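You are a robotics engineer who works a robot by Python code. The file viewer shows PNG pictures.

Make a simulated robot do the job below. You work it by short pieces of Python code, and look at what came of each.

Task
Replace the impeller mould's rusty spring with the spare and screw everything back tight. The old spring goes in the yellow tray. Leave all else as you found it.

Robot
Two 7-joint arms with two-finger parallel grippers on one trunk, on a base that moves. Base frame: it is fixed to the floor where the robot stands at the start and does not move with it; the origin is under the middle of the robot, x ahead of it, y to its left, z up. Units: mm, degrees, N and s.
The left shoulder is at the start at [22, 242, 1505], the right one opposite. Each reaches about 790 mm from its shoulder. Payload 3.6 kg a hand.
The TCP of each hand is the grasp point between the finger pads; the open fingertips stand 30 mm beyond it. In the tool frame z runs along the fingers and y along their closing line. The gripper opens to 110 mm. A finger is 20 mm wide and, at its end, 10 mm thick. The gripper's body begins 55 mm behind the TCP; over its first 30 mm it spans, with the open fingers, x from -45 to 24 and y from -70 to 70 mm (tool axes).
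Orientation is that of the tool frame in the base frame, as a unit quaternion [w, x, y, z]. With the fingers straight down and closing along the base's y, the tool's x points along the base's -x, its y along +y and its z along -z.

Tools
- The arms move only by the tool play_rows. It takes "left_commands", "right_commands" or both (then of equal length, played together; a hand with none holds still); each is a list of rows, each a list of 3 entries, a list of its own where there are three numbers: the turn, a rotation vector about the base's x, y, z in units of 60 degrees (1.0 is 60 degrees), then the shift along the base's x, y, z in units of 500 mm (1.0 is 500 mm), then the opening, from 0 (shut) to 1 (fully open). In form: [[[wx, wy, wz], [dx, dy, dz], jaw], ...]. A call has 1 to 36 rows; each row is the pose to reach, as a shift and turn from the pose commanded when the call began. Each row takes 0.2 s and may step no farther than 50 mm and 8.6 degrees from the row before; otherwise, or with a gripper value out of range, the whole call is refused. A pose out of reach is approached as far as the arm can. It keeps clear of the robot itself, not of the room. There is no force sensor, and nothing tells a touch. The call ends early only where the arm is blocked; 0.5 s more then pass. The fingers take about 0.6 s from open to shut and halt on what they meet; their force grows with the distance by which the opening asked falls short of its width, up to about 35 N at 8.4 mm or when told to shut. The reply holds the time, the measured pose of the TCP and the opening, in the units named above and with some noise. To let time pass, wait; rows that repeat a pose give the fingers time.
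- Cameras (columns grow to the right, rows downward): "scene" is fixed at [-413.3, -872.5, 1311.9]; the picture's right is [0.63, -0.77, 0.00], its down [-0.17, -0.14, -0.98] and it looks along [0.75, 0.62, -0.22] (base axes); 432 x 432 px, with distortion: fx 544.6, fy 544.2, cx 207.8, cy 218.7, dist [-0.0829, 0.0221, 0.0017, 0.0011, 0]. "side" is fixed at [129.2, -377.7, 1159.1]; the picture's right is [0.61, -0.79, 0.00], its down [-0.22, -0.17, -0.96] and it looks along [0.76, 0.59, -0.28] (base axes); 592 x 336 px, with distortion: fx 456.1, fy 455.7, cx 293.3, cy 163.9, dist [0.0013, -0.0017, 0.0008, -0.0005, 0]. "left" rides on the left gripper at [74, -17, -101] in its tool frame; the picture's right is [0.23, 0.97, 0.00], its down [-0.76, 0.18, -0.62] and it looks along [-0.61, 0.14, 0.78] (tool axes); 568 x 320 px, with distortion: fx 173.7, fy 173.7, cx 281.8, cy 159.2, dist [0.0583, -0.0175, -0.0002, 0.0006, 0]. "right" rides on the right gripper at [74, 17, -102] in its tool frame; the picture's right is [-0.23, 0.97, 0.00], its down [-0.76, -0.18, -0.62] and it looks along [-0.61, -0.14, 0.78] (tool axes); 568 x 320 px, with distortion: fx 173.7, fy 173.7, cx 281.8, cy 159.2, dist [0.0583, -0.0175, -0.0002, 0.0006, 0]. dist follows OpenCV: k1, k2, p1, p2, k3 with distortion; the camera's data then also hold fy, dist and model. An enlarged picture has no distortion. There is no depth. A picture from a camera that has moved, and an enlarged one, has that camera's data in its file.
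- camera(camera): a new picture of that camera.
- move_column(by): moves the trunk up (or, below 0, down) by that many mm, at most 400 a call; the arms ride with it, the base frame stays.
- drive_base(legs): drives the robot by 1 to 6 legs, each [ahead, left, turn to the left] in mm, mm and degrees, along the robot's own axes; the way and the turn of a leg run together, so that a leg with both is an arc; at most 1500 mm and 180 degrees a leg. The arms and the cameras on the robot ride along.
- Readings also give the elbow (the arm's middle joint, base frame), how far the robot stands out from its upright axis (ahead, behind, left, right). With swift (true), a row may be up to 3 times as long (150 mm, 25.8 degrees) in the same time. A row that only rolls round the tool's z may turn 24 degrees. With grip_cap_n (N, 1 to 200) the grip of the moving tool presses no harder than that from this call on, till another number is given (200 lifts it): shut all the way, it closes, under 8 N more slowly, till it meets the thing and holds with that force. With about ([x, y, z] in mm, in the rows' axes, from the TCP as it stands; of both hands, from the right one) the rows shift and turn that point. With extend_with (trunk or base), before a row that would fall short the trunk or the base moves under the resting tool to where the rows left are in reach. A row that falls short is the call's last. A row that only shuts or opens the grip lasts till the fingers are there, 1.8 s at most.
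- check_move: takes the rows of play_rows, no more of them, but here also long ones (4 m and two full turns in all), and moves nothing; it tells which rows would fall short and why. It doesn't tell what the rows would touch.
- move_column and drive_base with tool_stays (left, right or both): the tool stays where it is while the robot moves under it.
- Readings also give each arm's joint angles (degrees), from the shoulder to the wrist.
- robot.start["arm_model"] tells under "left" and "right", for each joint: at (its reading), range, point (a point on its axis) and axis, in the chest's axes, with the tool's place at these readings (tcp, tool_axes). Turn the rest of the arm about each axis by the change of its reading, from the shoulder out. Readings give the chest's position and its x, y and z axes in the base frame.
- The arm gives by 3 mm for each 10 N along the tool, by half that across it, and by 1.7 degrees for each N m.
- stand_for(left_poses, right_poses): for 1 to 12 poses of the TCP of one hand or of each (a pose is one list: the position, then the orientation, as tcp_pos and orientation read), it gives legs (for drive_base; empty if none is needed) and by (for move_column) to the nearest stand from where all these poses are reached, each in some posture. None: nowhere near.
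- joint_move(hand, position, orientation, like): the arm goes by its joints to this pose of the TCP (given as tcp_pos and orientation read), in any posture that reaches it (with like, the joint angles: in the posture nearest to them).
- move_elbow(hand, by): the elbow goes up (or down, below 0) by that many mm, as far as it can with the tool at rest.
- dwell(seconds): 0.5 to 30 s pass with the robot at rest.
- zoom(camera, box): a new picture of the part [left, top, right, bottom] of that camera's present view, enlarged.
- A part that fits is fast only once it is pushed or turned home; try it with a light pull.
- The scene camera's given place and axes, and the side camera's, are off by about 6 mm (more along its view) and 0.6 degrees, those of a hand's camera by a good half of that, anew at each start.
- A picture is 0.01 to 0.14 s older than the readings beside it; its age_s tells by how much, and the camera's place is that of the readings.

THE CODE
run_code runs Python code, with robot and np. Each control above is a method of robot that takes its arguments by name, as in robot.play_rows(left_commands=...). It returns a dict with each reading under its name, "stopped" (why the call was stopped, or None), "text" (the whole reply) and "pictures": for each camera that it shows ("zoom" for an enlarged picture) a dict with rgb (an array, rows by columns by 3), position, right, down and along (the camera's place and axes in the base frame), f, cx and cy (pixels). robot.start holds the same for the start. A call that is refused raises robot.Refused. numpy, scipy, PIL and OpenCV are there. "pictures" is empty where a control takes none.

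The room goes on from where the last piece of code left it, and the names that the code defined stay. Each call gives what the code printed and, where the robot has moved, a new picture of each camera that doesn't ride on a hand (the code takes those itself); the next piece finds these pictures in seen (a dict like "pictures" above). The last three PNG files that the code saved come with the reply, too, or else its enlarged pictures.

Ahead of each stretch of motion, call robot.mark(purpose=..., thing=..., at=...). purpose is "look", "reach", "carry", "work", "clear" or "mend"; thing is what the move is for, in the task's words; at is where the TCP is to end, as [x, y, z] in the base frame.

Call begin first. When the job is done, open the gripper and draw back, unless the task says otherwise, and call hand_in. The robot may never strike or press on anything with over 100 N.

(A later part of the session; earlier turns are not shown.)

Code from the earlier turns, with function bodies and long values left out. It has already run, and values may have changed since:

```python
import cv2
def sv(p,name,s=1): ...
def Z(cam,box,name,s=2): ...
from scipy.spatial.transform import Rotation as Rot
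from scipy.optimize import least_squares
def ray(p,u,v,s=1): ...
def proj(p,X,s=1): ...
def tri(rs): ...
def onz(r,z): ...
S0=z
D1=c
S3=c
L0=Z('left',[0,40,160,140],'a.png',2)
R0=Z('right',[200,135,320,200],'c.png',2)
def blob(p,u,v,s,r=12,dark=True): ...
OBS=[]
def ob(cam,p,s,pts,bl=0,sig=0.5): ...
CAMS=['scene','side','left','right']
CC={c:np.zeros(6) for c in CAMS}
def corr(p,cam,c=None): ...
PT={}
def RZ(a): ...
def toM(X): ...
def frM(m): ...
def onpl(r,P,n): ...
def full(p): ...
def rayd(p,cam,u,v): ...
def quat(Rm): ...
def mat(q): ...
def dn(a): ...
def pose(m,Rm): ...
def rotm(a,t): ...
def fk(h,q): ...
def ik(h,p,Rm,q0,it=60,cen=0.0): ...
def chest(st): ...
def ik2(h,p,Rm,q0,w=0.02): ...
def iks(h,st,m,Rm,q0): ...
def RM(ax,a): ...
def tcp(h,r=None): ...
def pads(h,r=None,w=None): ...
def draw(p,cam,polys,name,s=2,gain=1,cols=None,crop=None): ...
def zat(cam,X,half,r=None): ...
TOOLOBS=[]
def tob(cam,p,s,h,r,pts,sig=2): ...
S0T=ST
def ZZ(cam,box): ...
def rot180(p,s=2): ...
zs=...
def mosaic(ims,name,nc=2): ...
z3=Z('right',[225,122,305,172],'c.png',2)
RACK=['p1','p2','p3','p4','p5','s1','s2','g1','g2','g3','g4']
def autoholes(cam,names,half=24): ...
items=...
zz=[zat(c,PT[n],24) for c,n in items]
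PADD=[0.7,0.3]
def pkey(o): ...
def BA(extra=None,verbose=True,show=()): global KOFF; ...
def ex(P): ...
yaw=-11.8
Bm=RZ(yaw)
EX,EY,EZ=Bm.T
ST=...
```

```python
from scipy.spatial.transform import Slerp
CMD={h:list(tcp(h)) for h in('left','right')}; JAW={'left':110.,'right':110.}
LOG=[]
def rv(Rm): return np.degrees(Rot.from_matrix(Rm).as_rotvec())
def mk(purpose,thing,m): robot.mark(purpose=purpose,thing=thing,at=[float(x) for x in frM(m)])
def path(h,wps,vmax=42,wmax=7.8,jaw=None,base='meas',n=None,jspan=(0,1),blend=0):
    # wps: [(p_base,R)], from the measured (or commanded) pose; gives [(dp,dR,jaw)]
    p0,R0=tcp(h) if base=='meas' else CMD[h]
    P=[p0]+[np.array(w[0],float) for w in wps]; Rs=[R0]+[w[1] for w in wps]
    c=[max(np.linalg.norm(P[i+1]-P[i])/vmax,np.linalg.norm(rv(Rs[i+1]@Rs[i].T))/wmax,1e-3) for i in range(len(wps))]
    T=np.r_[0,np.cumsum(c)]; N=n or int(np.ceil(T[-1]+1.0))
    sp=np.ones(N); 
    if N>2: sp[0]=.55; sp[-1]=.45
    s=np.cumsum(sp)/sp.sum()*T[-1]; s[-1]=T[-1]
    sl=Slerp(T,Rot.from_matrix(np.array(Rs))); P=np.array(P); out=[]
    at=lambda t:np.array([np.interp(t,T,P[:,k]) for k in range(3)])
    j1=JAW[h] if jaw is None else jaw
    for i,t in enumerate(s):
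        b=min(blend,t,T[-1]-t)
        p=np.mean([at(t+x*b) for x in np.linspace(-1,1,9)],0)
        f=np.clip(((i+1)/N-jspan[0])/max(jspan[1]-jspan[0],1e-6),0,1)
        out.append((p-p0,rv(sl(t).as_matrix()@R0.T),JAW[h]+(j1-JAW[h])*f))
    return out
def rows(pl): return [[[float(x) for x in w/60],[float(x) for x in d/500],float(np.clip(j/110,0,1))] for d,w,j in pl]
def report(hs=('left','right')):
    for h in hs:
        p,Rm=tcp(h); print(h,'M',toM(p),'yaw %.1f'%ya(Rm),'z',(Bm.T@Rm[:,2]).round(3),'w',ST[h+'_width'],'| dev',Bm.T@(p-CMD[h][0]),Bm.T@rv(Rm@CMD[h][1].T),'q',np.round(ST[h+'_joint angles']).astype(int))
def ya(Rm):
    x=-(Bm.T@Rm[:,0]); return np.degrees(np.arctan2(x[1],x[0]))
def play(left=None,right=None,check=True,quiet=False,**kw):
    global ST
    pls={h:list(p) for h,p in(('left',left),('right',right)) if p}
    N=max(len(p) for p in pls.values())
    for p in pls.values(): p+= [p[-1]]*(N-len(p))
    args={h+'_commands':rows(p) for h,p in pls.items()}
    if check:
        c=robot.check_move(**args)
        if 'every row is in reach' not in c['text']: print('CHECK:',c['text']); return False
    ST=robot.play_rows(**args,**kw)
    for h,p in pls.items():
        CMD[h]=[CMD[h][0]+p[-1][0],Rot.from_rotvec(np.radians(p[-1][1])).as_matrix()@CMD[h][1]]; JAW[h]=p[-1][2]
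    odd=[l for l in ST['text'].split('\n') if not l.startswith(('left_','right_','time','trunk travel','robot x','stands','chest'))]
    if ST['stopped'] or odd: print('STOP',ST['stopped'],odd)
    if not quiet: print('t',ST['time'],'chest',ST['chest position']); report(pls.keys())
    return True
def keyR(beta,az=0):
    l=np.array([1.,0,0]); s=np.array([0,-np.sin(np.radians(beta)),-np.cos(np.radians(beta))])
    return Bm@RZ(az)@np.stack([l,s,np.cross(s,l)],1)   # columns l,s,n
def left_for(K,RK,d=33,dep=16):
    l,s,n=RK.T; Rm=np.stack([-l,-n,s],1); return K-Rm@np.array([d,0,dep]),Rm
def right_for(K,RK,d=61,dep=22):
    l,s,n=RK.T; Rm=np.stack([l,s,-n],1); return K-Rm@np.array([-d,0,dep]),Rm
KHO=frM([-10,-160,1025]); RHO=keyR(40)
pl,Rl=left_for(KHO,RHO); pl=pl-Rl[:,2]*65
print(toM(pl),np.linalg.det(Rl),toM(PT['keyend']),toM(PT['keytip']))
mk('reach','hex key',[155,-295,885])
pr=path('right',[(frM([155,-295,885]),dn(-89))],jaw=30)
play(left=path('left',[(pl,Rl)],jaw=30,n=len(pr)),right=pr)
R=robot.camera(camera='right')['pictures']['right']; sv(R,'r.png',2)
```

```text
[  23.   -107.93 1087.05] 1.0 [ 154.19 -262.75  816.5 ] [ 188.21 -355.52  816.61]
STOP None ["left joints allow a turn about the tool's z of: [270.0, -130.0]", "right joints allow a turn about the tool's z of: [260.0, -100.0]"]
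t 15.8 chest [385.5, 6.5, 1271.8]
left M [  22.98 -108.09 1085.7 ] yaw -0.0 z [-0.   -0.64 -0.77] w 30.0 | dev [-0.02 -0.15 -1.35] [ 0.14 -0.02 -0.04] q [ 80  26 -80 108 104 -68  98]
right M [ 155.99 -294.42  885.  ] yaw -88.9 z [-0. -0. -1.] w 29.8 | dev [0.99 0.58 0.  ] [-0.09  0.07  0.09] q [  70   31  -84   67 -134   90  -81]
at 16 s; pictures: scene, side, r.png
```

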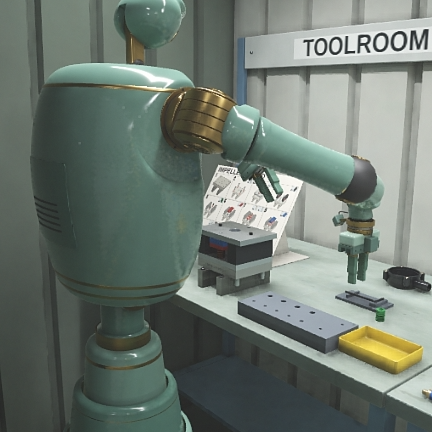

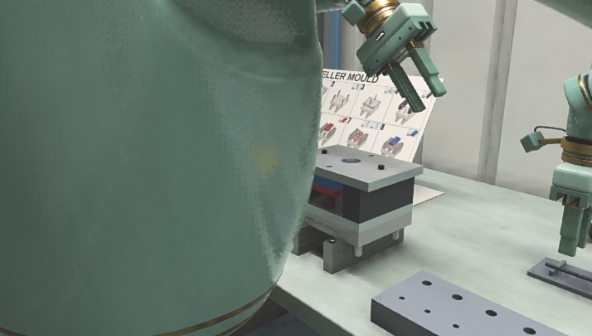

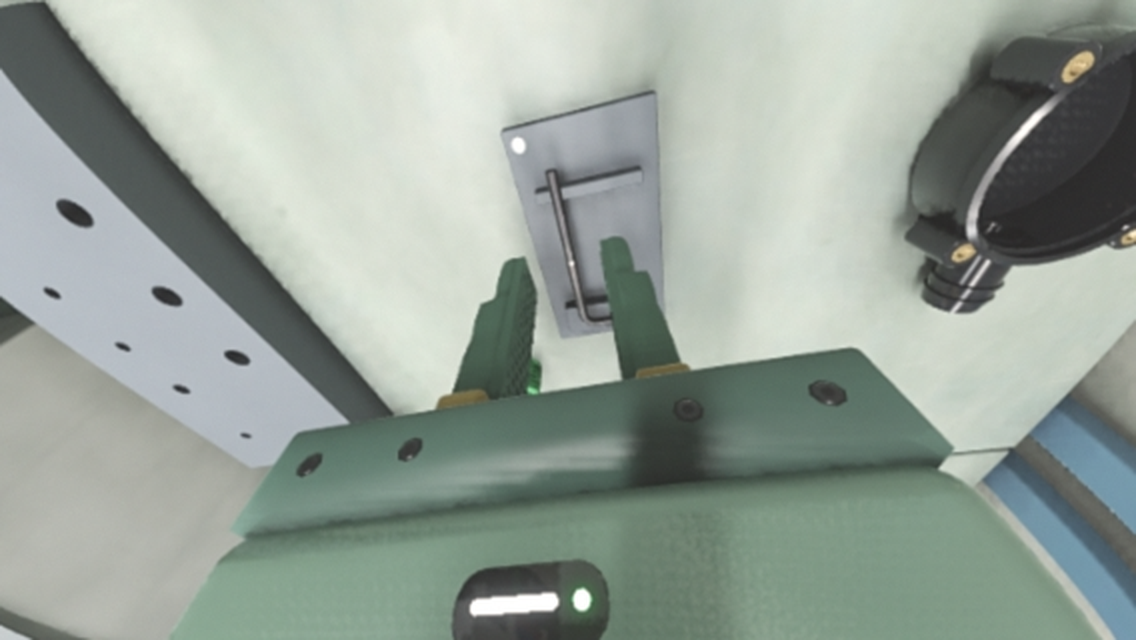

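```python
def ortho(p,cam,O,ax,ay,w,h,res=10,gain=1,grid=5,lab=(0,0),polys=()):
    # picture on the plane through O; ax runs to the right, ay runs up; w,h half sizes in mm
    q=corr(p,cam); xs=(np.arange(int(2*w*res))+.5)/res-w; ys=h-(np.arange(int(2*h*res))+.5)/res
    X=O+xs[None,:,None]*ax+ys[:,None,None]*ay
    uv=proj(q,X.reshape(-1,3)).reshape(len(ys),len(xs),2).astype(np.float32)
    im=cv2.remap(p['rgb'],uv[...,0],uv[...,1],cv2.INTER_CUBIC)
    if gain!=1: im=(255*(im/255.)**(1/gain)).astype(np.uint8)
    ov=im.copy()
    if grid:
        for g in np.arange(np.ceil((lab[0]-w)/grid)*grid,lab[0]+w,grid):
            u=int(round((g-lab[0]+w)*res-.5)); cv2.line(ov,(u,0),(u,im.shape[0]),(255,255,0),1); cv2.putText(im,'%g'%g,(u+2,12),0,.4,(255,0,0),1)
        for g in np.arange(np.ceil((lab[1]-h)/grid)*grid,lab[1]+h,grid):
            v=int(round((h-(g-lab[1]))*res-.5)); cv2.line(ov,(0,v),(im.shape[1],v),(255,255,0),1); cv2.putText(im,'%g'%g,(2,v-2),0,.4,(255,0,0),1)
        im=cv2.addWeighted(im,.8,ov,.2,0)
    for pl in polys:
        pl=np.atleast_2d(pl)-O; uv=np.stack([(pl@ax+w)*res-.5,(h-pl@ay)*res-.5],1)
        cv2.polylines(im,[np.round(uv*16).astype(np.int32)],False,(255,0,0),1,cv2.LINE_AA,4)
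    return im
def top(p,cam,m,w,h=None,**k): return ortho(p,cam,frM(m),EX,EY,w,h or w,lab=(m[0],m[1]),**k)
autoholes('right',['g1','g2','g3','g4','p2','p3','p4','p5'],half=40)
zk=Z('right',[215,40,355,175],'a.png',2)
print(zk['rgb'].shape)
```

```text
right [('g2', np.float64(-2.5), np.float64(-9.8)), ('g3', np.float64(-2.8), np.float64(-9.4)), ('g4', np.float64(-1.7), np.float64(-8.2)), ('p3', np.float64(-0.6), np.float64(-9.8)), ('p4', np.float64(-0.9), np.float64(-9.5)), ('p5', np.float64(0.1), np.float64(-8.6))]
(319, 568, 3)
at 16 s; pictures: a.png
```

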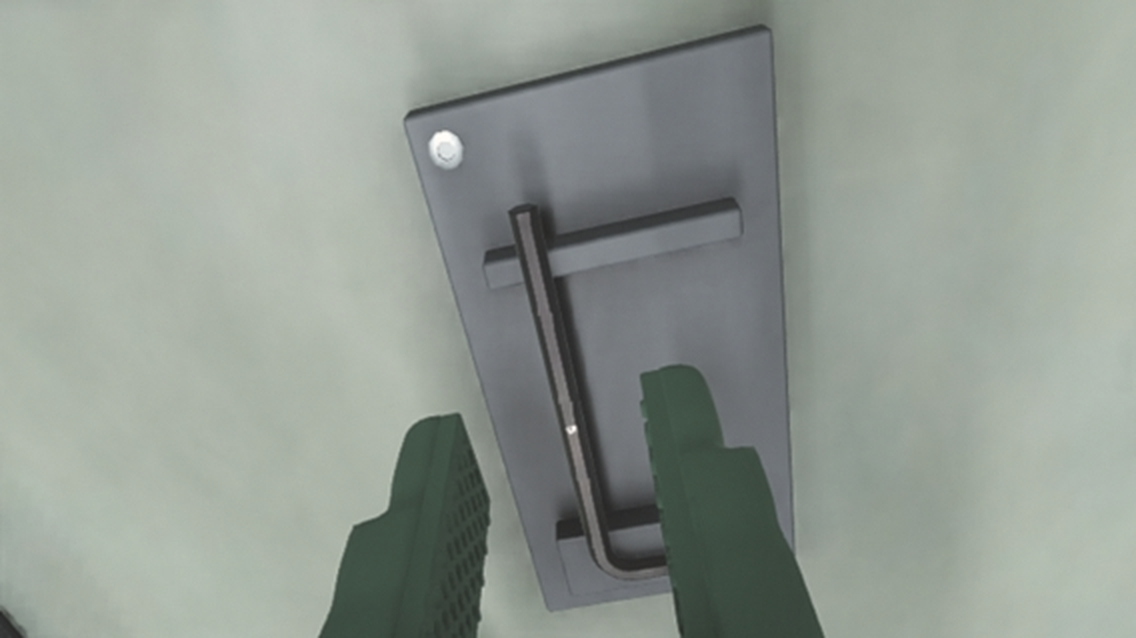

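```python
ob('right',zk,2,dict(ring=(445.5,150),keyend=(523,210),hold=(404,121)),sig=1)
ob('right',z3,2,dict(ring=(793,206)),sig=1); ob('side',D1,2,dict(ring=(750,339)),sig=1); ob('scene',S3,2.6,dict(ring=(138,448)),sig=1)
tob('right',zk,2,'right',ST,{(10,-1):(459,412),(-10,-1):(490,499),(10,1):(640,373)},sig=1.2)
BA(ex,show=['FR','BL','sL','sR','p1','s1','s2','rk0b','keyend','keytip','hold','ring','spare'])
zk_=PT['keyend'][2]
mosaic([top(zk,'right',[165,-310,zk_],35,62,res=8,gain=1.5),top(z3,'right',[165,-310,zk_],35,62,res=8,gain=1.5)],'a.png')
```

```text
rms 0.83 [0.79 0.31]
scene [ 3.17 -1.87  2.34 -0.04 -0.27 -0.23]
side [-0.6   0.36 -9.76  0.06 -0.61  0.3 ]
left [ 0.89  3.55 -2.61 -0.07 -0.33  0.09]
right [-1.72 -2.16  0.27 -0.15 -0.01  0.08]
left [ 0.52  0.07 -0.16  0.01 -0.   -0.  ]
left [-0.23 -0.23  0.41 -0.    0.    0.  ]
right [-0.25  0.03  0.44 -0.   -0.04 -0.01]
right [ 0.08  0.09 -0.47  0.01  0.06  0.11]
right [ 0.01  0.09 -0.11 -0.03 -0.01 -0.05]
FR [664.96 -89.04 955.78] [-65.9  -95.13 955.78]
BL [832.42  70.36 955.76] [ 65.43  95.15 955.76]
sL [761.44  52.62 961.79] [ -0.42  63.27 961.79]
sR [735.73 -71.18 961.81] [ -0.27 -63.17 961.81]
p1 [ 606.7  -174.2   833.94] [-105.51 -190.4   833.94]
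s1 [ 565.21 -374.95  833.92] [-105.07 -395.4   833.92]
s2 [ 615.96 -400.8   833.91] [ -50.1  -410.32  833.91]
rk0b [ 582.7  -143.92  800.32] [-135.19 -165.66  800.32]
keyend [ 846.14 -298.19  819.1 ] [ 154.23 -262.8   819.1 ]
keytip [ 861.08 -395.57  818.99] [ 188.76 -355.07  818.99]
hold [ 830.55 -277.26  807.15] [ 134.68 -245.5   807.15]
ring [ 835.5  -285.06  808.3 ] [ 141.13 -252.12  808.3 ]
spare [ 766.93 -426.29  827.59] [ 102.89 -404.39  827.59]
bad 118 right None [-0.65 -4.74]
bad 119 right None [-2.63 -3.54]
bad 120 right None [-2.38 -4.  ]
bad 121 right None [3.04 2.81]
bad 122 right None [2.63 3.62]
bad 123 right None [1.85 3.32]
at 16 s; pictures: a.png
```

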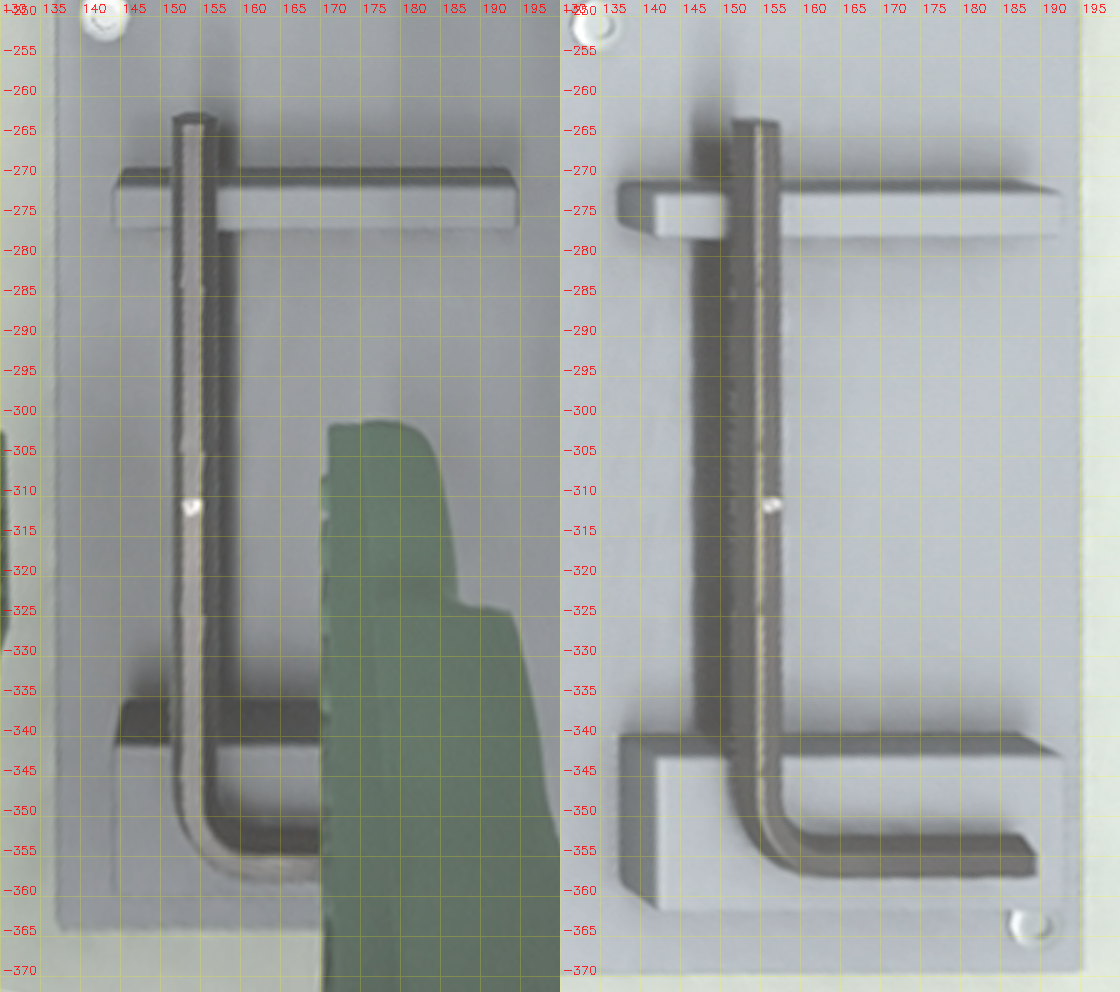

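```python
def cam_in_tool(p,P_,R_):
    M=np.stack([p['right'],p['down'],p['along']],1)
    return R_.T@(p['position']-P_),R_.T@M
L=robot.camera(camera='left')['pictures']['left']
for nm,p,(P_,R_) in [('L start',L0,tcp('left',S0T)),('L drive',zs[0],(np.array([812.5,70.5,1104.4]),mat([0,.104,.995,-.001]))),('L now',L,tcp('left')),('R start',R0,tcp('right',S0T)),('R drive',zs[2],(np.array([695.3,-220.1,1082.5]),mat([0,.104,.995,-.001]))),('R now',zk,tcp('right'))]:
    t,M=cam_in_tool(p,P_,R_); print(nm,t,M.T.round(4).tolist())
for h in('left','right'):
    x,Rr,_,_=fk(h,ST[h+'_joint angles']); Rc=np.array(ST['chest axes']).T
    print(h,Rc@x+ST['chest position'],ST[h+'_tcp_pos'])
print(ST['right_orientation'],ST['right_tcp_pos'],{k:v for k,v in zk.items() if k!='rgb'})
```

```text
L start [  72.4   -17.5  -100.56] [[0.2281, 0.9736, 0.0001], [-0.7613, 0.1783, -0.6235], [-0.6071, 0.1421, 0.7818]]
L drive [  74.21  -16.51 -102.08] [[0.2284, 0.9736, -0.0031], [-0.7622, 0.1767, -0.6227], [-0.6057, 0.1446, 0.7824]]
L now [  74.25  -17.52 -101.6 ] [[0.2276, 0.9738, -0.0013], [-0.7605, 0.177, -0.6247], [-0.6081, 0.1432, 0.7809]]
R start [  72.26   17.94 -104.2 ] [[-0.2295, 0.9732, -0.0004], [-0.7617, -0.18, -0.6224], [-0.6058, -0.1425, 0.7827]]
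R drive [  73.57   16.24 -101.35] [[-0.2251, 0.9744, -0.0011], [-0.7627, -0.1768, -0.622], [-0.6062, -0.1392, 0.783]]
R now [  74.16   16.65 -101.44] [[-0.2273, 0.9738, -0.0004], [-0.7618, -0.1781, -0.6229], [-0.6067, -0.1412, 0.7823]]
left [ 748.36 -119.48 1087.54] [749.3, -119.9, 1085.7]
right [ 841.18 -327.75  885.94] [841.4, -329.5, 885.0]
[0.0, 0.77, 0.638, -0.001] [841.4, -329.5, 885.0] {'position': array([ 871.7, -259.6,  986.3]), 'right': array([ 0.91, -0.4 , -0.  ]), 'down': array([-0.32, -0.71,  0.62]), 'along': array([-0.25, -0.57, -0.78]), 'f': 418.9, 'cx': 276.5, 'cy': 280.9, 'age_s': 0.048}
at 16 s; pictures: none, as the robot has not moved
```

```python
def mount(h):
    sg=-1 if h=='left' else 1; ph=np.radians(13.16)*sg; th=np.arccos(.7823)
    al=np.array([-np.sin(th)*np.cos(ph),-np.sin(th)*np.sin(ph),np.cos(th)]); ri=np.array([-np.sin(ph),np.cos(ph),0])
    return np.array([74.0,17.3*sg,-101.5]),np.stack([ri,np.cross(al,ri),al],1)
def tool_of(p,h):
    t,Mt=mount(h); U,_,Vt=np.linalg.svd(np.stack([p['right'],p['down'],p['along']],1)); Rm=U@Vt@Mt.T
    return np.array(p['position'])-Rm@t,Rm
for o in TOOLOBS:
    if o['cam']==o['h']: o['P'],o['R']=tool_of(o['p'],o['h'])
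def tob(cam,p,s,h,r,pts,sig=2):
    P_,R_=tool_of(p,h) if cam==h else tcp(h,r)
    for (x,sg),(u,v) in pts.items():
        TOOLOBS.append(dict(cam=cam,p={k:x_ for k,x_ in p.items() if k!='rgb'},P=P_,R=R_,w=r[h+'_width'],x=x,sg=sg,u=(u+.5)/s-.5,v=(v+.5)/s-.5,sig=sig,h=h))
BA(ex,show=['FR','BL','sL','sR','p1','s1','s2','rk0b','keyend','keytip','hold','ring','spare'])
print(toM(tool_of(zk,'right')[0]),toM(tcp('right')[0]),toM(CMD['right'][0]))
```

```text
rms 0.49 [0.98 0.24]
scene [ 2.05 -3.15  3.2  -0.04 -0.2  -0.22]
side [-0.92 -0.89 -9.11  0.04 -0.52  0.3 ]
left [ 0.78  4.47 -1.85 -0.06 -0.46  0.09]
right [-1.26 -0.93 -0.3  -0.14 -0.07  0.14]
left [ 0.56  0.15 -0.16 -0.    0.01  0.01]
left [-0.25 -0.21  0.13  0.01 -0.01 -0.  ]
right [-0.25  0.03  0.52 -0.   -0.04 -0.02]
right [-0.05 -0.   -0.29  0.02  0.03  0.08]
right [ 0.06 -0.06 -0.15 -0.02 -0.01 -0.04]
FR [665.69 -89.27 956.8 ] [-65.13 -95.2  956.8 ]
BL [833.07  69.59 956.79] [ 66.23  94.53 956.79]
sL [762.27  52.04 962.79] [  0.51  62.87 962.79]
sR [736.46 -71.52 962.81] [  0.52 -63.35 962.81]
p1 [ 607.23 -174.41  835.15] [-104.94 -190.5   835.15]
s1 [ 565.51 -375.04  835.14] [-104.75 -395.42  835.14]
s2 [ 616.21 -400.96  835.13] [ -49.82 -410.43  835.13]
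rk0b [ 583.29 -144.13  801.54] [-134.57 -165.75  801.54]
keyend [ 846.38 -298.68  820.34] [ 154.57 -263.24  820.34]
keytip [ 861.09 -396.06  820.33] [ 188.88 -355.55  820.33]
hold [ 830.82 -277.75  808.39] [ 135.05 -245.93  808.39]
ring [ 835.76 -285.54  809.54] [ 141.49 -252.55  809.54]
spare [ 766.97 -426.64  828.93] [ 103.   -404.73  828.93]
[ 155.42 -294.29  884.94] [ 155.99 -294.42  885.  ] [ 155. -295.  885.]
at 16 s; pictures: none, as the robot has not moved
```

```python
IGN=("left joints allow","right joints allow")
def hold(h,n=1,jaw=None): return [(np.zeros(3),np.zeros(3),JAW[h] if jaw is None else jaw)]*n
def then(pl,jaw,n=1): return pl+[(pl[-1][0],pl[-1][1],jaw)]*n
def best(h):
    z=robot.camera(camera=h)['pictures'][h]; p1,R1=tool_of(z,h); p2,R2=tcp(h)
    return p1,R1,z
mk('reach','hex key',[154.6,-294.5,842])
pl=path('right',[(frM([154.6,-294.5,842]),dn(-90))],vmax=20,jaw=18,base='cmd')
play(right=then(pl,0))
zk2=ZZ('right',[215,70,355,190]); zs_=zat('scene',PT['keyend']+[0,-30,10],40); zd_=ZZ('side',[500,215,592,305])
mosaic([draw(zk2,'right',[],None,1.5,1.5),draw(zs_,'scene',pads('right'),None,1.5,1.3),draw(zd_,'side',pads('right'),None,1.5,1.3)],'a.png')
```

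```text
STOP None ["right joints allow a turn about the tool's z of: [260.0, -100.0]"]
t 17.6 chest [385.4, 6.3, 1271.8]
right M [ 155.11 -294.1   841.1 ] yaw -89.9 z [ 0.  0. -1.] w 4.8 | dev [ 0.51  0.4  -0.9 ] [ 0.09 -0.07  0.1 ] q [  66   28  -84   60 -133   84  -81]
at 18 s; pictures: scene, side, a.png
```

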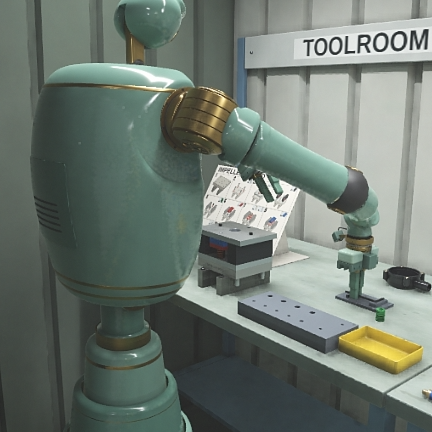

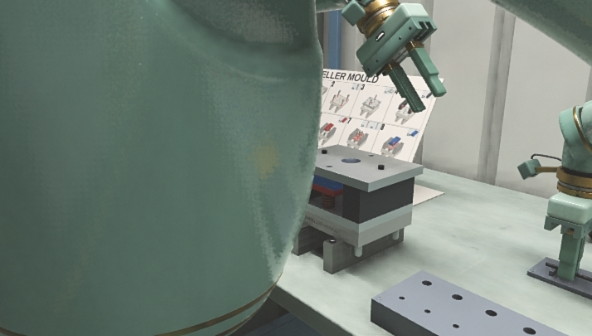

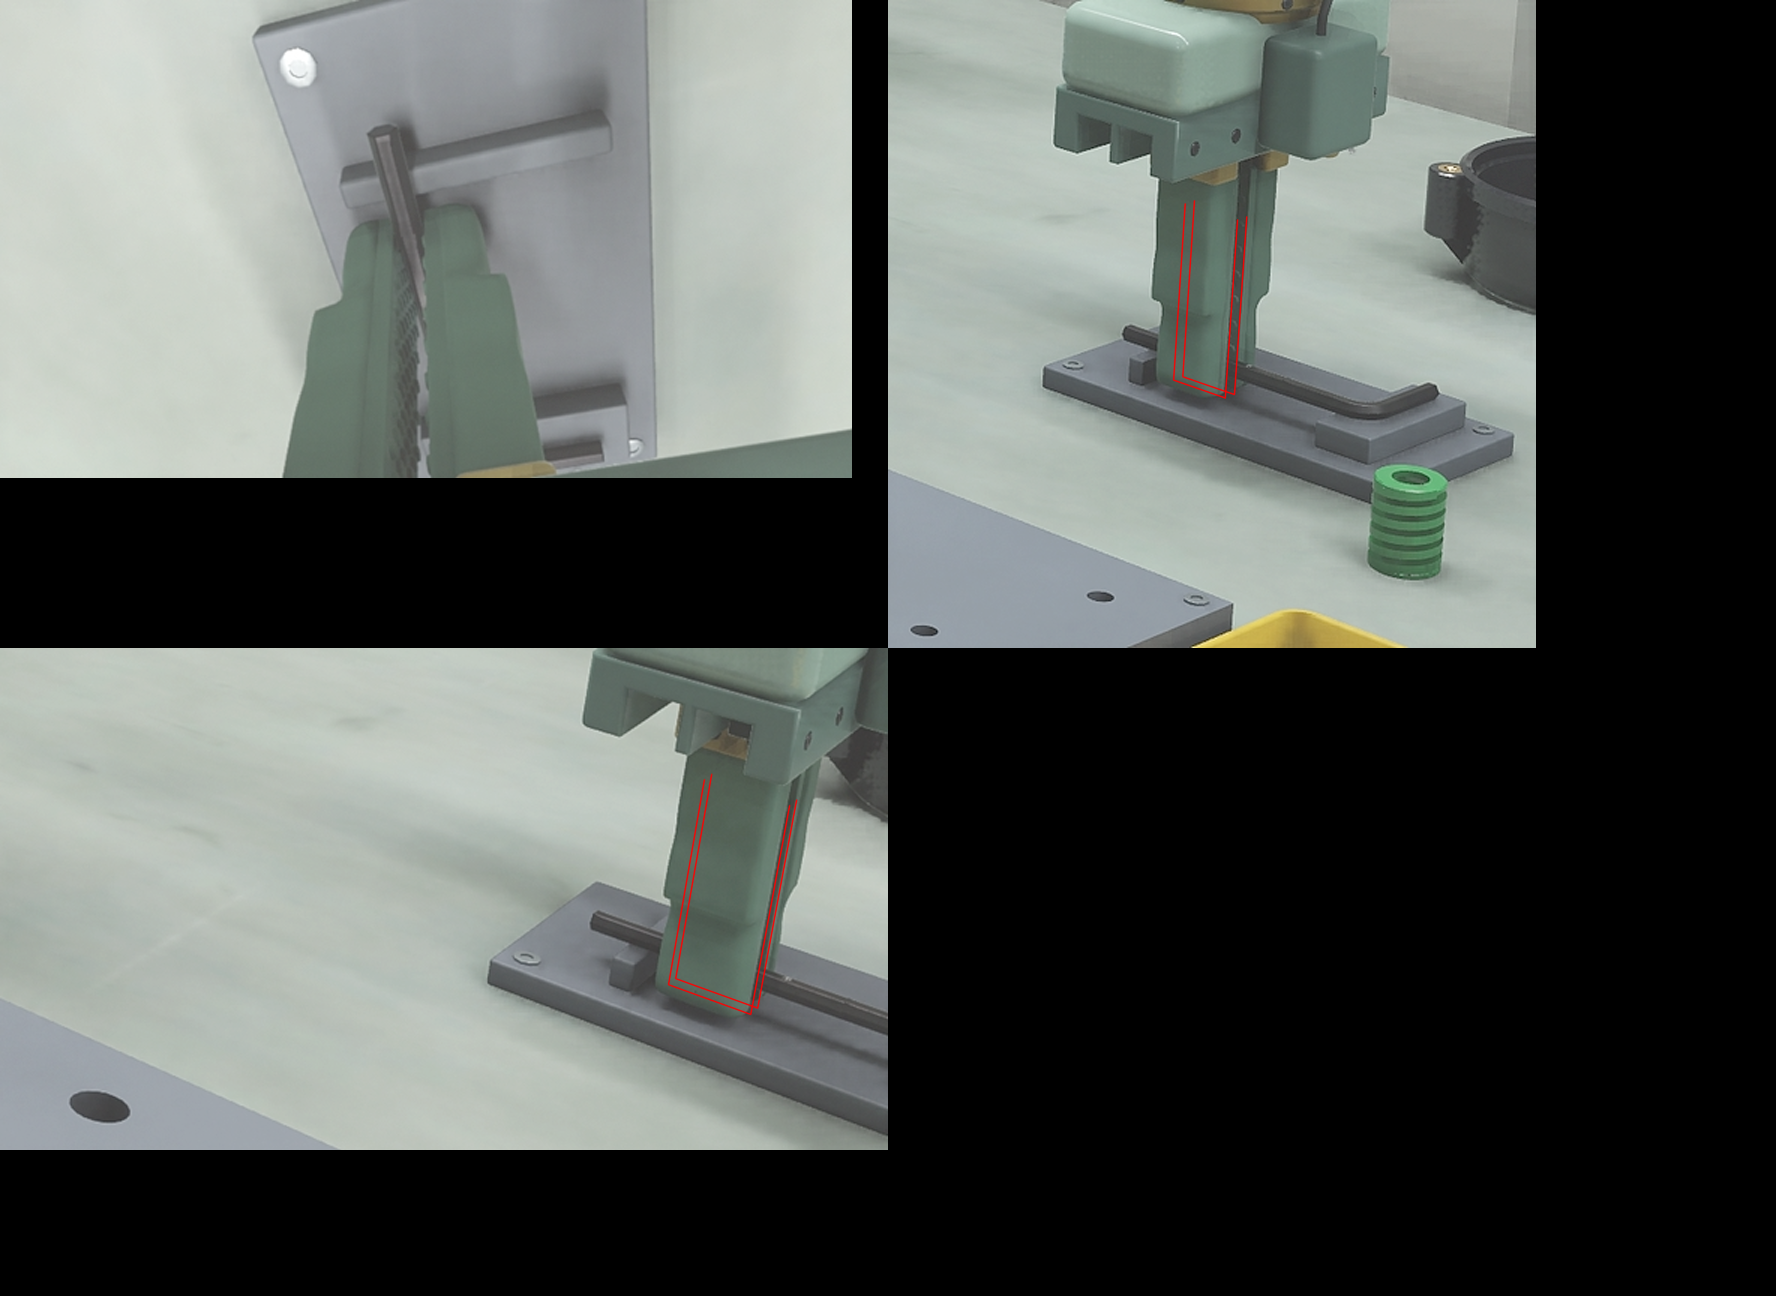

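```python
ob('right',zk2,1.5,dict(ring=(298,67),hold=(253,38)),sig=1)
KEYPICK=[CMD['right'][0].copy(),CMD['right'][1].copy()]
import inspect
_play=play
def play(left=None,right=None,check=True,quiet=False,**kw):
    global ST
    pls={h:list(p) for h,p in(('left',left),('right',right)) if p}
    N=max(len(p) for p in pls.values())
    for p in pls.values(): p+= [p[-1]]*(N-len(p))
    args={h+'_commands':rows(p) for h,p in pls.items()}
    if check:
        c=robot.check_move(**args)
        if 'every row is in reach' not in c['text']: print('CHECK:',c['text']); return False
    ST=robot.play_rows(**args,**kw)
    for h,p in pls.items():
        CMD[h]=[CMD[h][0]+p[-1][0],Rot.from_rotvec(np.radians(p[-1][1])).as_matrix()@CMD[h][1]]; JAW[h]=p[-1][2]
    odd=[l for l in ST['text'].split('\n') if not l.startswith(('left_','right_','time','trunk travel','robot x','stands','chest')+IGN)]
    if ST['stopped'] or odd: print('STOP',ST['stopped'],odd)
    if not quiet: print('t',ST['time'],'chest',ST['chest position']); report(pls.keys())
    return not(ST['stopped'] or odd)
pr,Rr=right_for(KHO,RHO)
mk('carry','hex key',toM(pr))
play(right=path('right',[(frM([154.6,-294.5,890]),dn(-90)),(pr,Rr)],base='cmd',blend=1))
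def keypoly(K,RK,Ll=92.4,Ls=34.2):
    l,s,n=RK.T; out=[np.array([K+l*Ll,K,K+s*Ls])]
    return out
def hexp(c,a,b,r=2.887): return np.array([c+r*(np.cos(t)*a+np.sin(t)*b) for t in np.radians(np.arange(7)*60)])
def keyw(K,RK,Ll=92.4,Ls=34.2):
    l,s,n=RK.T; return keypoly(K,RK,Ll,Ls)+[hexp(K+l*Ll,s,n),hexp(K+s*Ls,l,n)]
zl=zat('left',KHO+EX*30,60); zd=zat('side',KHO+EX*30,55)
mosaic([draw(zl,'left',keyw(KHO,RHO),None,2,1.5),draw(zd,'side',keyw(KHO,RHO),None,2,1.3)],'a.png',1)
```

```text
t 21.1 chest [384.5, 5.1, 1267.5]
right M [  51.28 -177.57 1039.9 ] yaw 179.9 z [ 0.    0.76 -0.65] w 4.8 | dev [ 0.28 -0.71  0.76] [-0.27 -0.05 -0.12] q [  43   41  -40  107 -113   87   18]
at 21 s; pictures: scene, side, a.png
```

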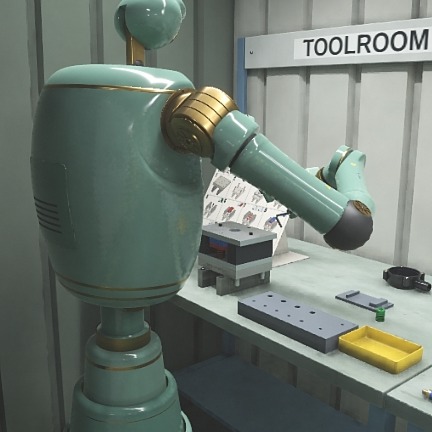

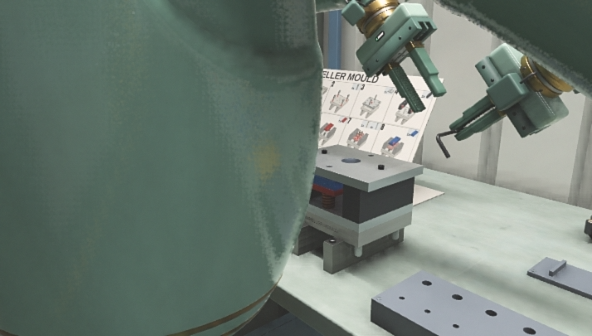

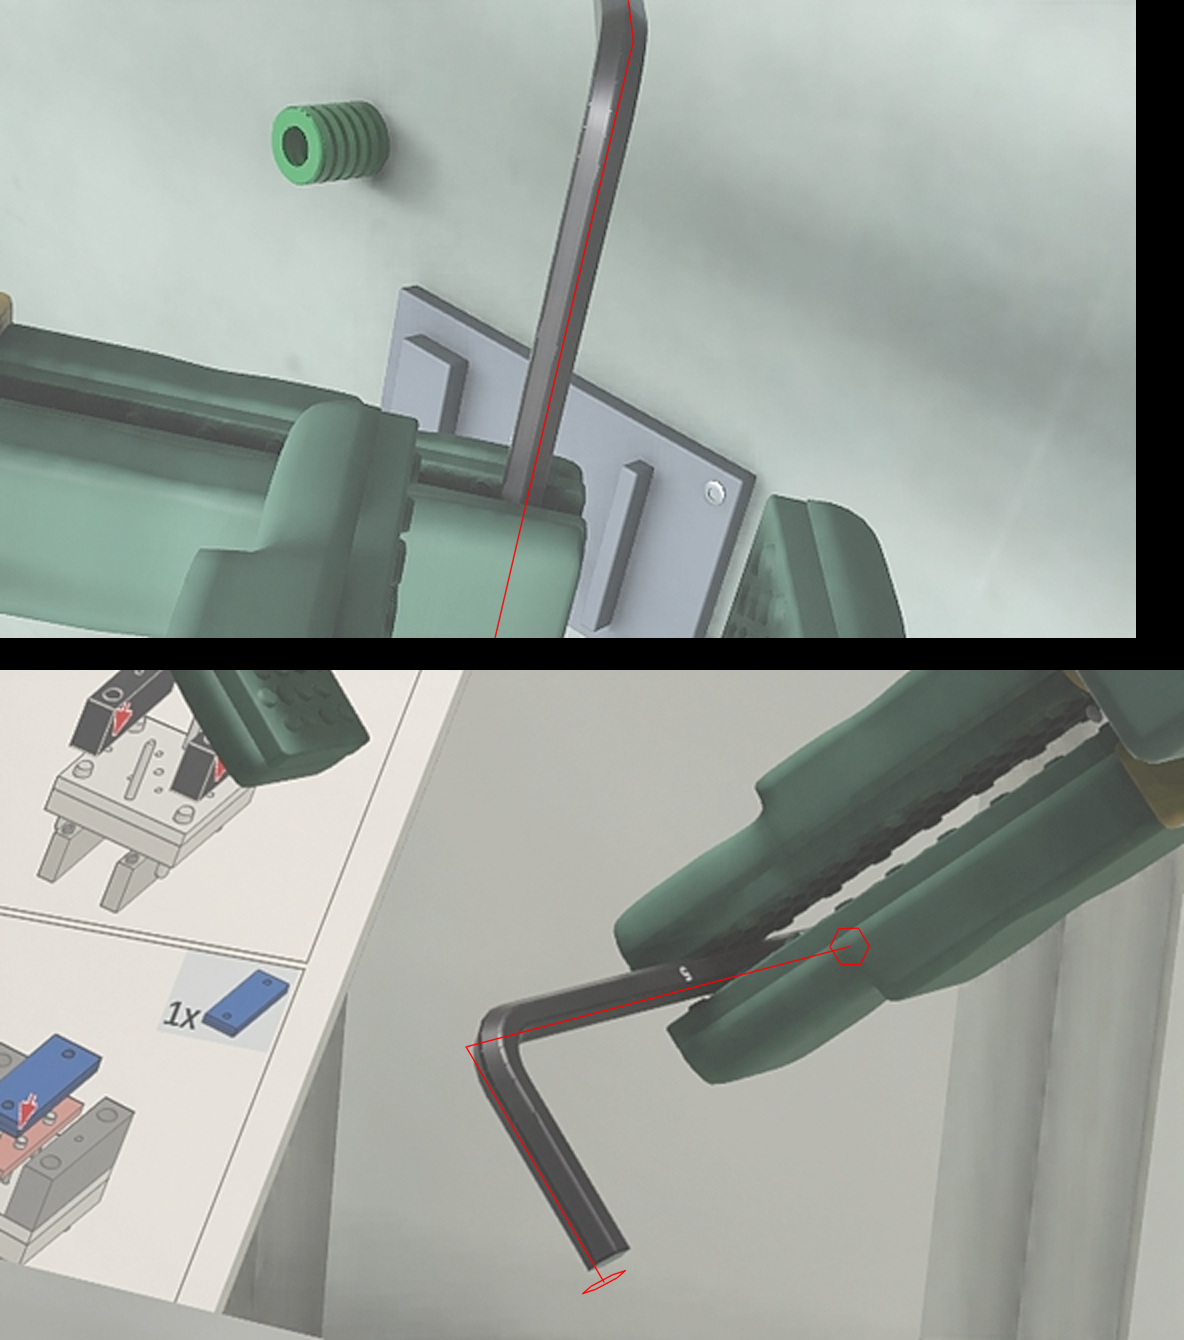

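```python
ob('left',zl,2,dict(spare=(295,146),ring=(715,493),blk=(406,339)),sig=1)
tob('left',zl,2,'left',ST,{(10,-1):(419.5,420),(10,1):(772,494.5)},sig=1.2)
autoholes('left',['g1','g2','g3','g4','s2','p3','p4','p5','s1'],half=24)
BA(ex,show=['FR','BL','sL','sR','p1','s1','s2','rk0b','keyend','keytip','hold','ring','spare'])
zl2=zat('left',KHO+EX*12+RHO[:,1]*12,45)
mosaic([draw(zl2,'left',keyw(KHO,RHO),None,2,1.5),draw(zd,'side',keyw(KHO,RHO)+pads('right')+pads('left'),None,2,1.3)],'a.png',1)
print(toM(tool_of(zl,'left')[0]),toM(CMD['left'][0]),toM(tcp('left')[0]))
```

```text
left [('g1', np.float64(3.9), np.float64(4.9)), ('g2', np.float64(4.3), np.float64(4.6)), ('g3', np.float64(4.1), np.float64(4.6)), ('g4', np.float64(3.9), np.float64(4.5)), ('s2', np.float64(3.7), np.float64(4.2))]
rms 0.49 [0.9  0.23]
scene [ 2.81 -2.72  4.51 -0.04 -0.23 -0.21]
side [-0.56 -0.55 -8.46  0.05 -0.55  0.31]
left [ 0.57  4.46 -1.53 -0.03 -0.42  0.08]
right [-1.19 -0.97  0.09 -0.13 -0.06  0.13]
left [ 0.56  0.18 -0.16 -0.01 -0.    0.01]
left [-0.11 -0.17 -0.03  0.02 -0.   -0.02]
left [-0.12 -0.27  0.12  0.01 -0.    0.01]
right [-0.22  0.06  0.59 -0.01 -0.03 -0.02]
right [ 0.07 -0.08 -0.27  0.03  0.04  0.08]
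right [-0.1  -0.34 -0.4  -0.   -0.03 -0.04]
right [ 0.37  0.38  0.2  -0.03  0.02  0.  ]
FR [665.8  -89.13 956.55] [-65.05 -95.04 956.55]
BL [833.04  69.72 956.53] [ 66.17  94.65 956.53]
sL [762.27  52.13 962.55] [  0.49  62.96 962.55]
sR [736.52 -71.37 962.56] [  0.55 -63.2  962.56]
p1 [ 607.39 -174.21  834.95] [-104.83 -190.27  834.95]
s1 [ 565.76 -374.72  834.94] [-104.57 -395.06  834.94]
s2 [ 616.43 -400.6   834.94] [ -49.68 -410.03  834.94]
rk0b [ 583.45 -143.96  801.38] [-134.45 -165.55  801.38]
keyend [ 846.38 -298.31  820.15] [ 154.49 -262.87  820.15]
keytip [ 861.13 -395.55  820.09] [ 188.81 -355.04  820.09]
hold [ 830.75 -277.31  808.23] [ 134.9  -245.51  808.23]
ring [ 835.8  -285.04  809.33] [ 141.42 -252.05  809.33]
spare [ 767.04 -426.19  828.73] [ 102.97 -404.27  828.73]
[  22.6  -107.99 1085.9 ] [  23.   -107.93 1087.05] [  22.68 -108.15 1085.7 ]
at 21 s; pictures: a.png
```

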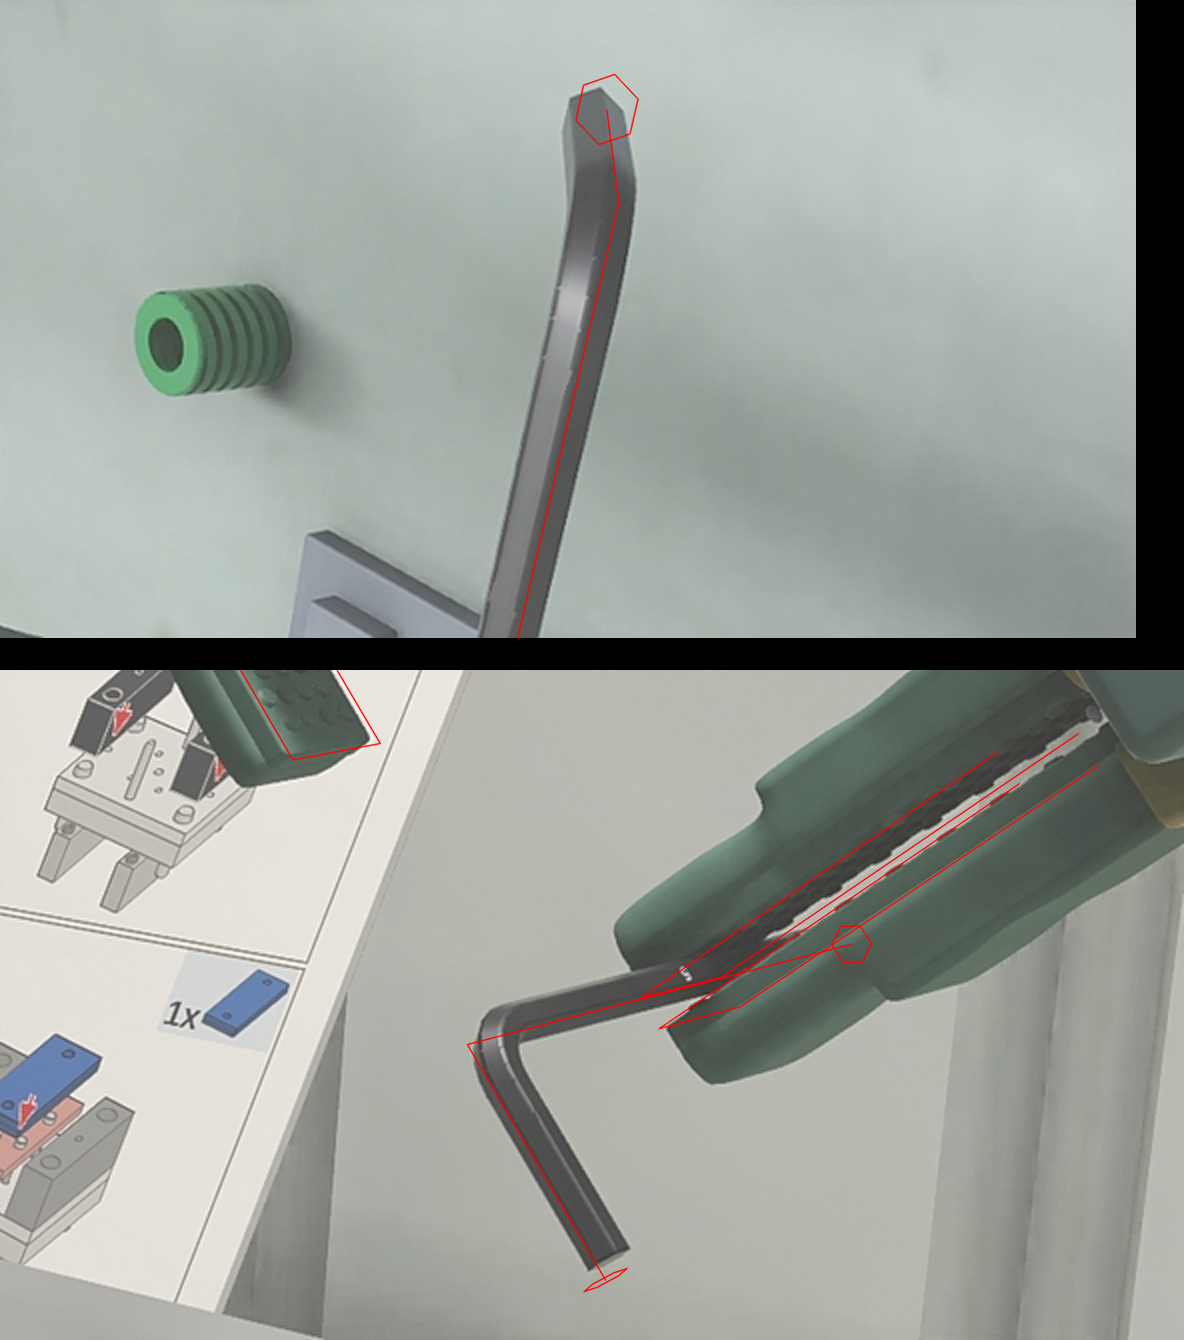

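```python
l_,s_,n_=RHO.T
pl=CMD['left'][0]+s_*63.2+n_*1.8
mk('reach','hex key',toM(pl))
play(left=then(path('left',[(pl,CMD['left'][1])],vmax=25,jaw=18,base='cmd'),0))
def circ(c,r,a=None,b=None,n=48):
    a=EX if a is None else a; b=EY if b is None else b
    return np.array([c+r*(np.cos(t)*a+np.sin(t)*b) for t in np.linspace(0,2*np.pi,n+1)])
def stretch(im,lo=30,hi=130): return np.clip((im.astype(float)-lo)/(hi-lo)*255,0,255).astype(np.uint8)
def sock(p,cam,X,dz=0,ang=None,res=35,lo=10,hi=90):
    q=dict(p); q['rgb']=stretch(p['rgb'],lo,hi); c=X+[0,0,dz]
    pol=[] if ang is None else [hexp(c,RZ(ang)@EX,RZ(ang)@EY,2.95)]
    return ortho(q,cam,c,EX,EY,7,7,res=res,grid=0,polys=pol)
mosaic([sock(zs[0],'left',PT['sL'],-.3),sock(zs[1],'left',PT['sR'],-.3),sock(zs[3],'right',PT['sR'],-.3)],'a.png',3)
zd=zat('side',KHO+EX*30,55); zl=zat('left',KHO+EX*12+RHO[:,1]*12,60)
mosaic([draw(zl,'left',[],None,1.5,1.5),draw(zd,'side',[],None,1.5,1.3)],'b.png',2)
```

```text
t 22.8 chest [384.6, 5.1, 1267.5]
left M [  22.96 -151.51 1036.6 ] yaw -0.5 z [-0.01 -0.64 -0.77] w 3.7 | dev [-0.04 -1.57 -3.19] [ 0.23  0.2  -0.48] q [ 76  18 -83 101  98 -65  96]
at 23 s; pictures: scene, side, a.png, b.png
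```

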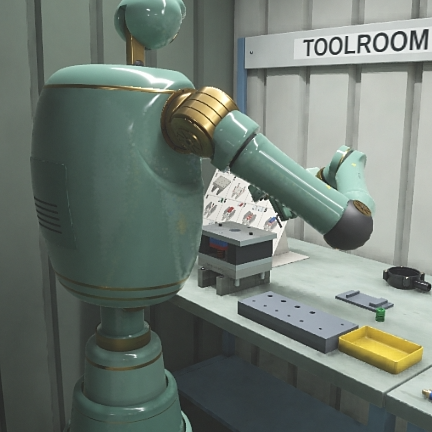

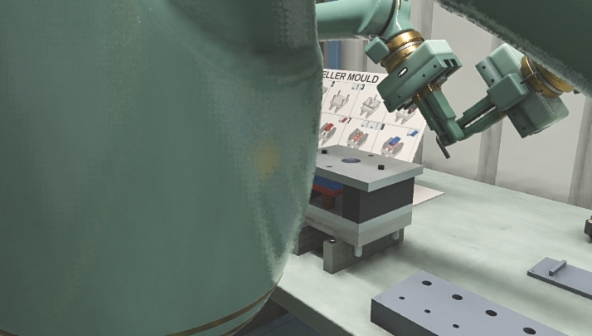

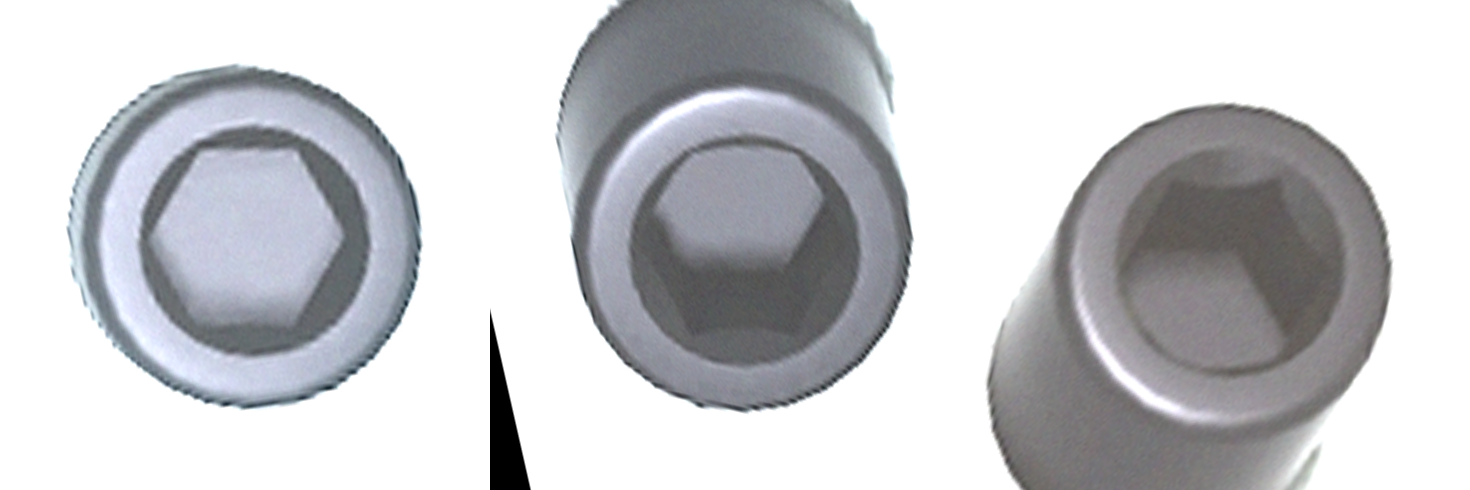

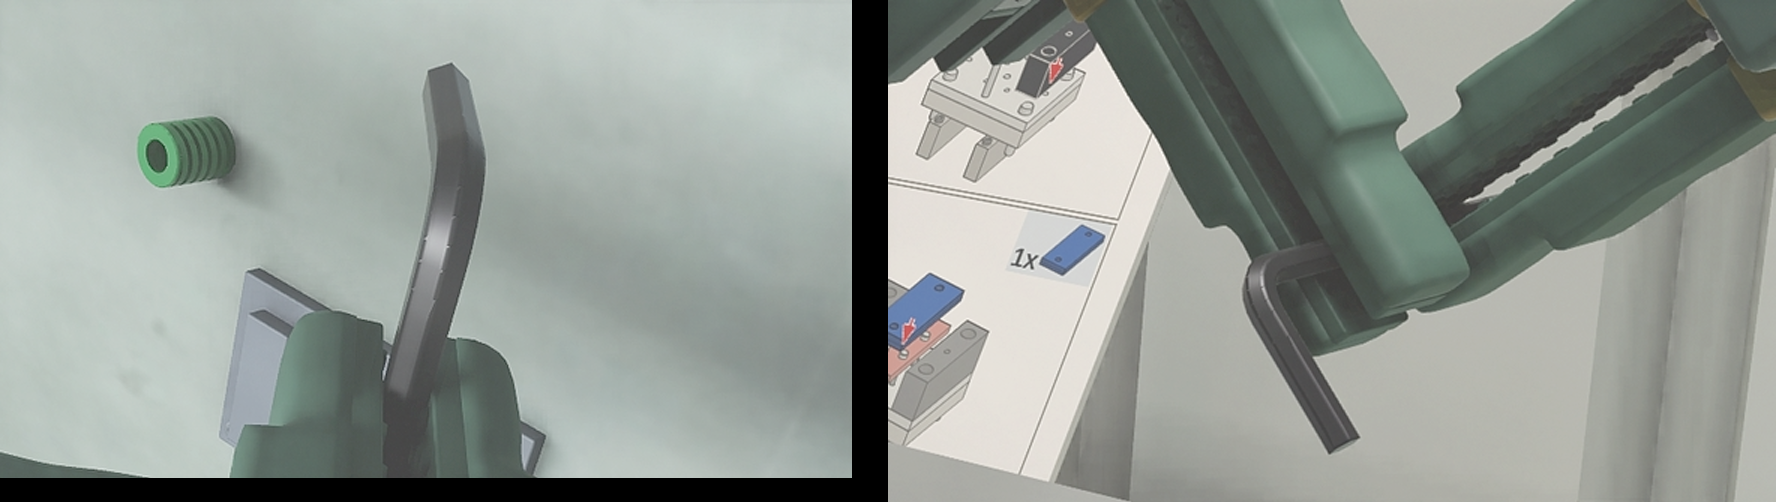

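```python
from scipy.spatial import cKDTree
def boxpts(x0,x1,y0,y1,z0,z1,st=6):
    g=[np.linspace(a,b,max(2,int(np.ceil((b-a)/st))+1)) for a,b in((x0,x1),(y0,y1),(z0,z1))]
    G=np.stack(np.meshgrid(*g,indexing='ij'),-1).reshape(-1,3)
    on=(G==[x0,y0,z0]).any(1)|(G==[x1,y1,z1]).any(1); return G[on]
def gpts(h,w):
    sg=-1 if h=='left' else 1; o=[]
    for s in(-1,1):
        for th,z0,z1,xx in((10,0,30,10),(15,-42,0,10),(17,-55,-42,13)):
            a,b=sorted([s*w/2,s*(w/2+th)]); o.append(boxpts(-xx,xx,a,b,z0,z1,5))
    o+=[boxpts(-24,24,-64,64,-108,-55),boxpts(-46,-24,-25,25,-108,-58),boxpts(-42,42,-42,42,-235,-108,10),boxpts(60,102,sg*19-20,sg*19+20,-132,-88)]
    return np.concatenate(o)
EXTRA={'left':np.zeros((0,3)),'right':np.zeros((0,3))}
def clear(left=None,right=None,env=None):
    pls={'left':left or hold('left'),'right':right or hold('right')}; N=max(map(len,pls.values())); out=[];oe=[]
    for i in range(N):
        W={}
        for h,p in pls.items():
            d,w,j=p[min(i,len(p)-1)]; Rm=Rot.from_rotvec(np.radians(w)).as_matrix()@CMD[h][1]
            W[h]=np.r_[gpts(h,max(j,4)),EXTRA[h]]@Rm.T+CMD[h][0]+d
        out.append(cKDTree(W['left']).query(W['right'])[0].min())
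        if env:
            m=toM(np.r_[W['left'],W['right']]); oe.append(min(np.linalg.norm(np.maximum(np.maximum(np.array(b[::2])-m,m-np.array(b[1::2])),0),axis=1).min() for b in env))
    print('hands',np.round(out).astype(int).tolist()); 
    if env: print('room',np.round(oe).astype(int).tolist())
MOULD=[(-66,66,-95,95,800,957)]
def keypts(K): return np.r_[np.linspace(K,K+[-92,0,0],20),np.linspace(K,K+[0,0,33],8)]
KL=np.array([33,0,14.]); EXTRA['left']=keypts(KL)
def over(X,a,tipT,h):
    Rm=dn(a); return np.array(X)+[0,0,h]-Rm@tipT,Rm
TIP=KL+[0,0,33]
pr=CMD['right'][0]-CMD['right'][1][:,2]*60
JAW_=JAW['right']; JAW['right']=22
rr=hold('right')+path('right',[(pr,CMD['right'][1])],base='cmd',vmax=35); JAW['right']=JAW_
tl=over(PT['sR'],-120,TIP,10)
ll=hold('left',3)+path('left',[tl],base='cmd')
clear(ll,rr,MOULD)
```

```text
hands [7, 8, 21, 36, 40, 44, 41, 39, 38, 37, 38, 42, 48, 47, 45, 47, 51, 48, 44, 44]
room [83, 83, 83, 80, 75, 69, 63, 54, 45, 37, 29, 24, 20, 18, 17, 16, 16, 15, 15, 16]
at 23 s; pictures: none, as the robot has not moved
```

```python
mk('clear','hex key',toM(pr))
play(right=[(np.zeros(3),np.zeros(3),22)]+rr[1:])
mk('carry','hex key',toM(tl[0]))
play(left=path('left',[tl],base='cmd'))
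def views(X,half={'left':30,'right':20,'side':20},cams=('left','right','side')):
    return {c:zat(c,X,half[c]) for c in cams}
def keyframe(P_,R_,K=None):
    K=KL if K is None else K
    return P_+R_@K,np.stack([-R_[:,0],R_[:,2],-R_[:,1]],1)
V=views(PT['sR']+[0,0,12],{'left':45,'right':30,'side':30})
Kb,RK=keyframe(*tool_of(V['left'],'left'))
mosaic([draw(V[c],c,keyw(Kb,RK,Ls=33)+[circ(PT['sR'],3.3)],None,1.5,1.5) for c in V],'a.png')
print(toM(tool_of(V['left'],'left')[0]))
```

```text
t 24.3 chest [384.6, 5.1, 1267.5]
right M [  53.1  -222.44 1076.4 ] yaw 179.8 z [ 0.    0.76 -0.65] w 22.5 | dev [ 2.1   0.37 -1.31] [-0.42 -0.01 -0.22] q [  45   48  -36  107 -107   91   15]
t 28.2 chest [384.5, 5.0, 1267.7]
left M [ -14.14  -91.32 1017.9 ] yaw -120.0 z [ 0.  0. -1.] w 3.7 | dev [ 1.82  0.45 -1.66] [ 0.04 -0.25 -0.04] q [  84    8  -89  101  115 -111    9]
[ -14.44  -91.31 1018.67]
at 28 s; pictures: scene, side, a.png
```

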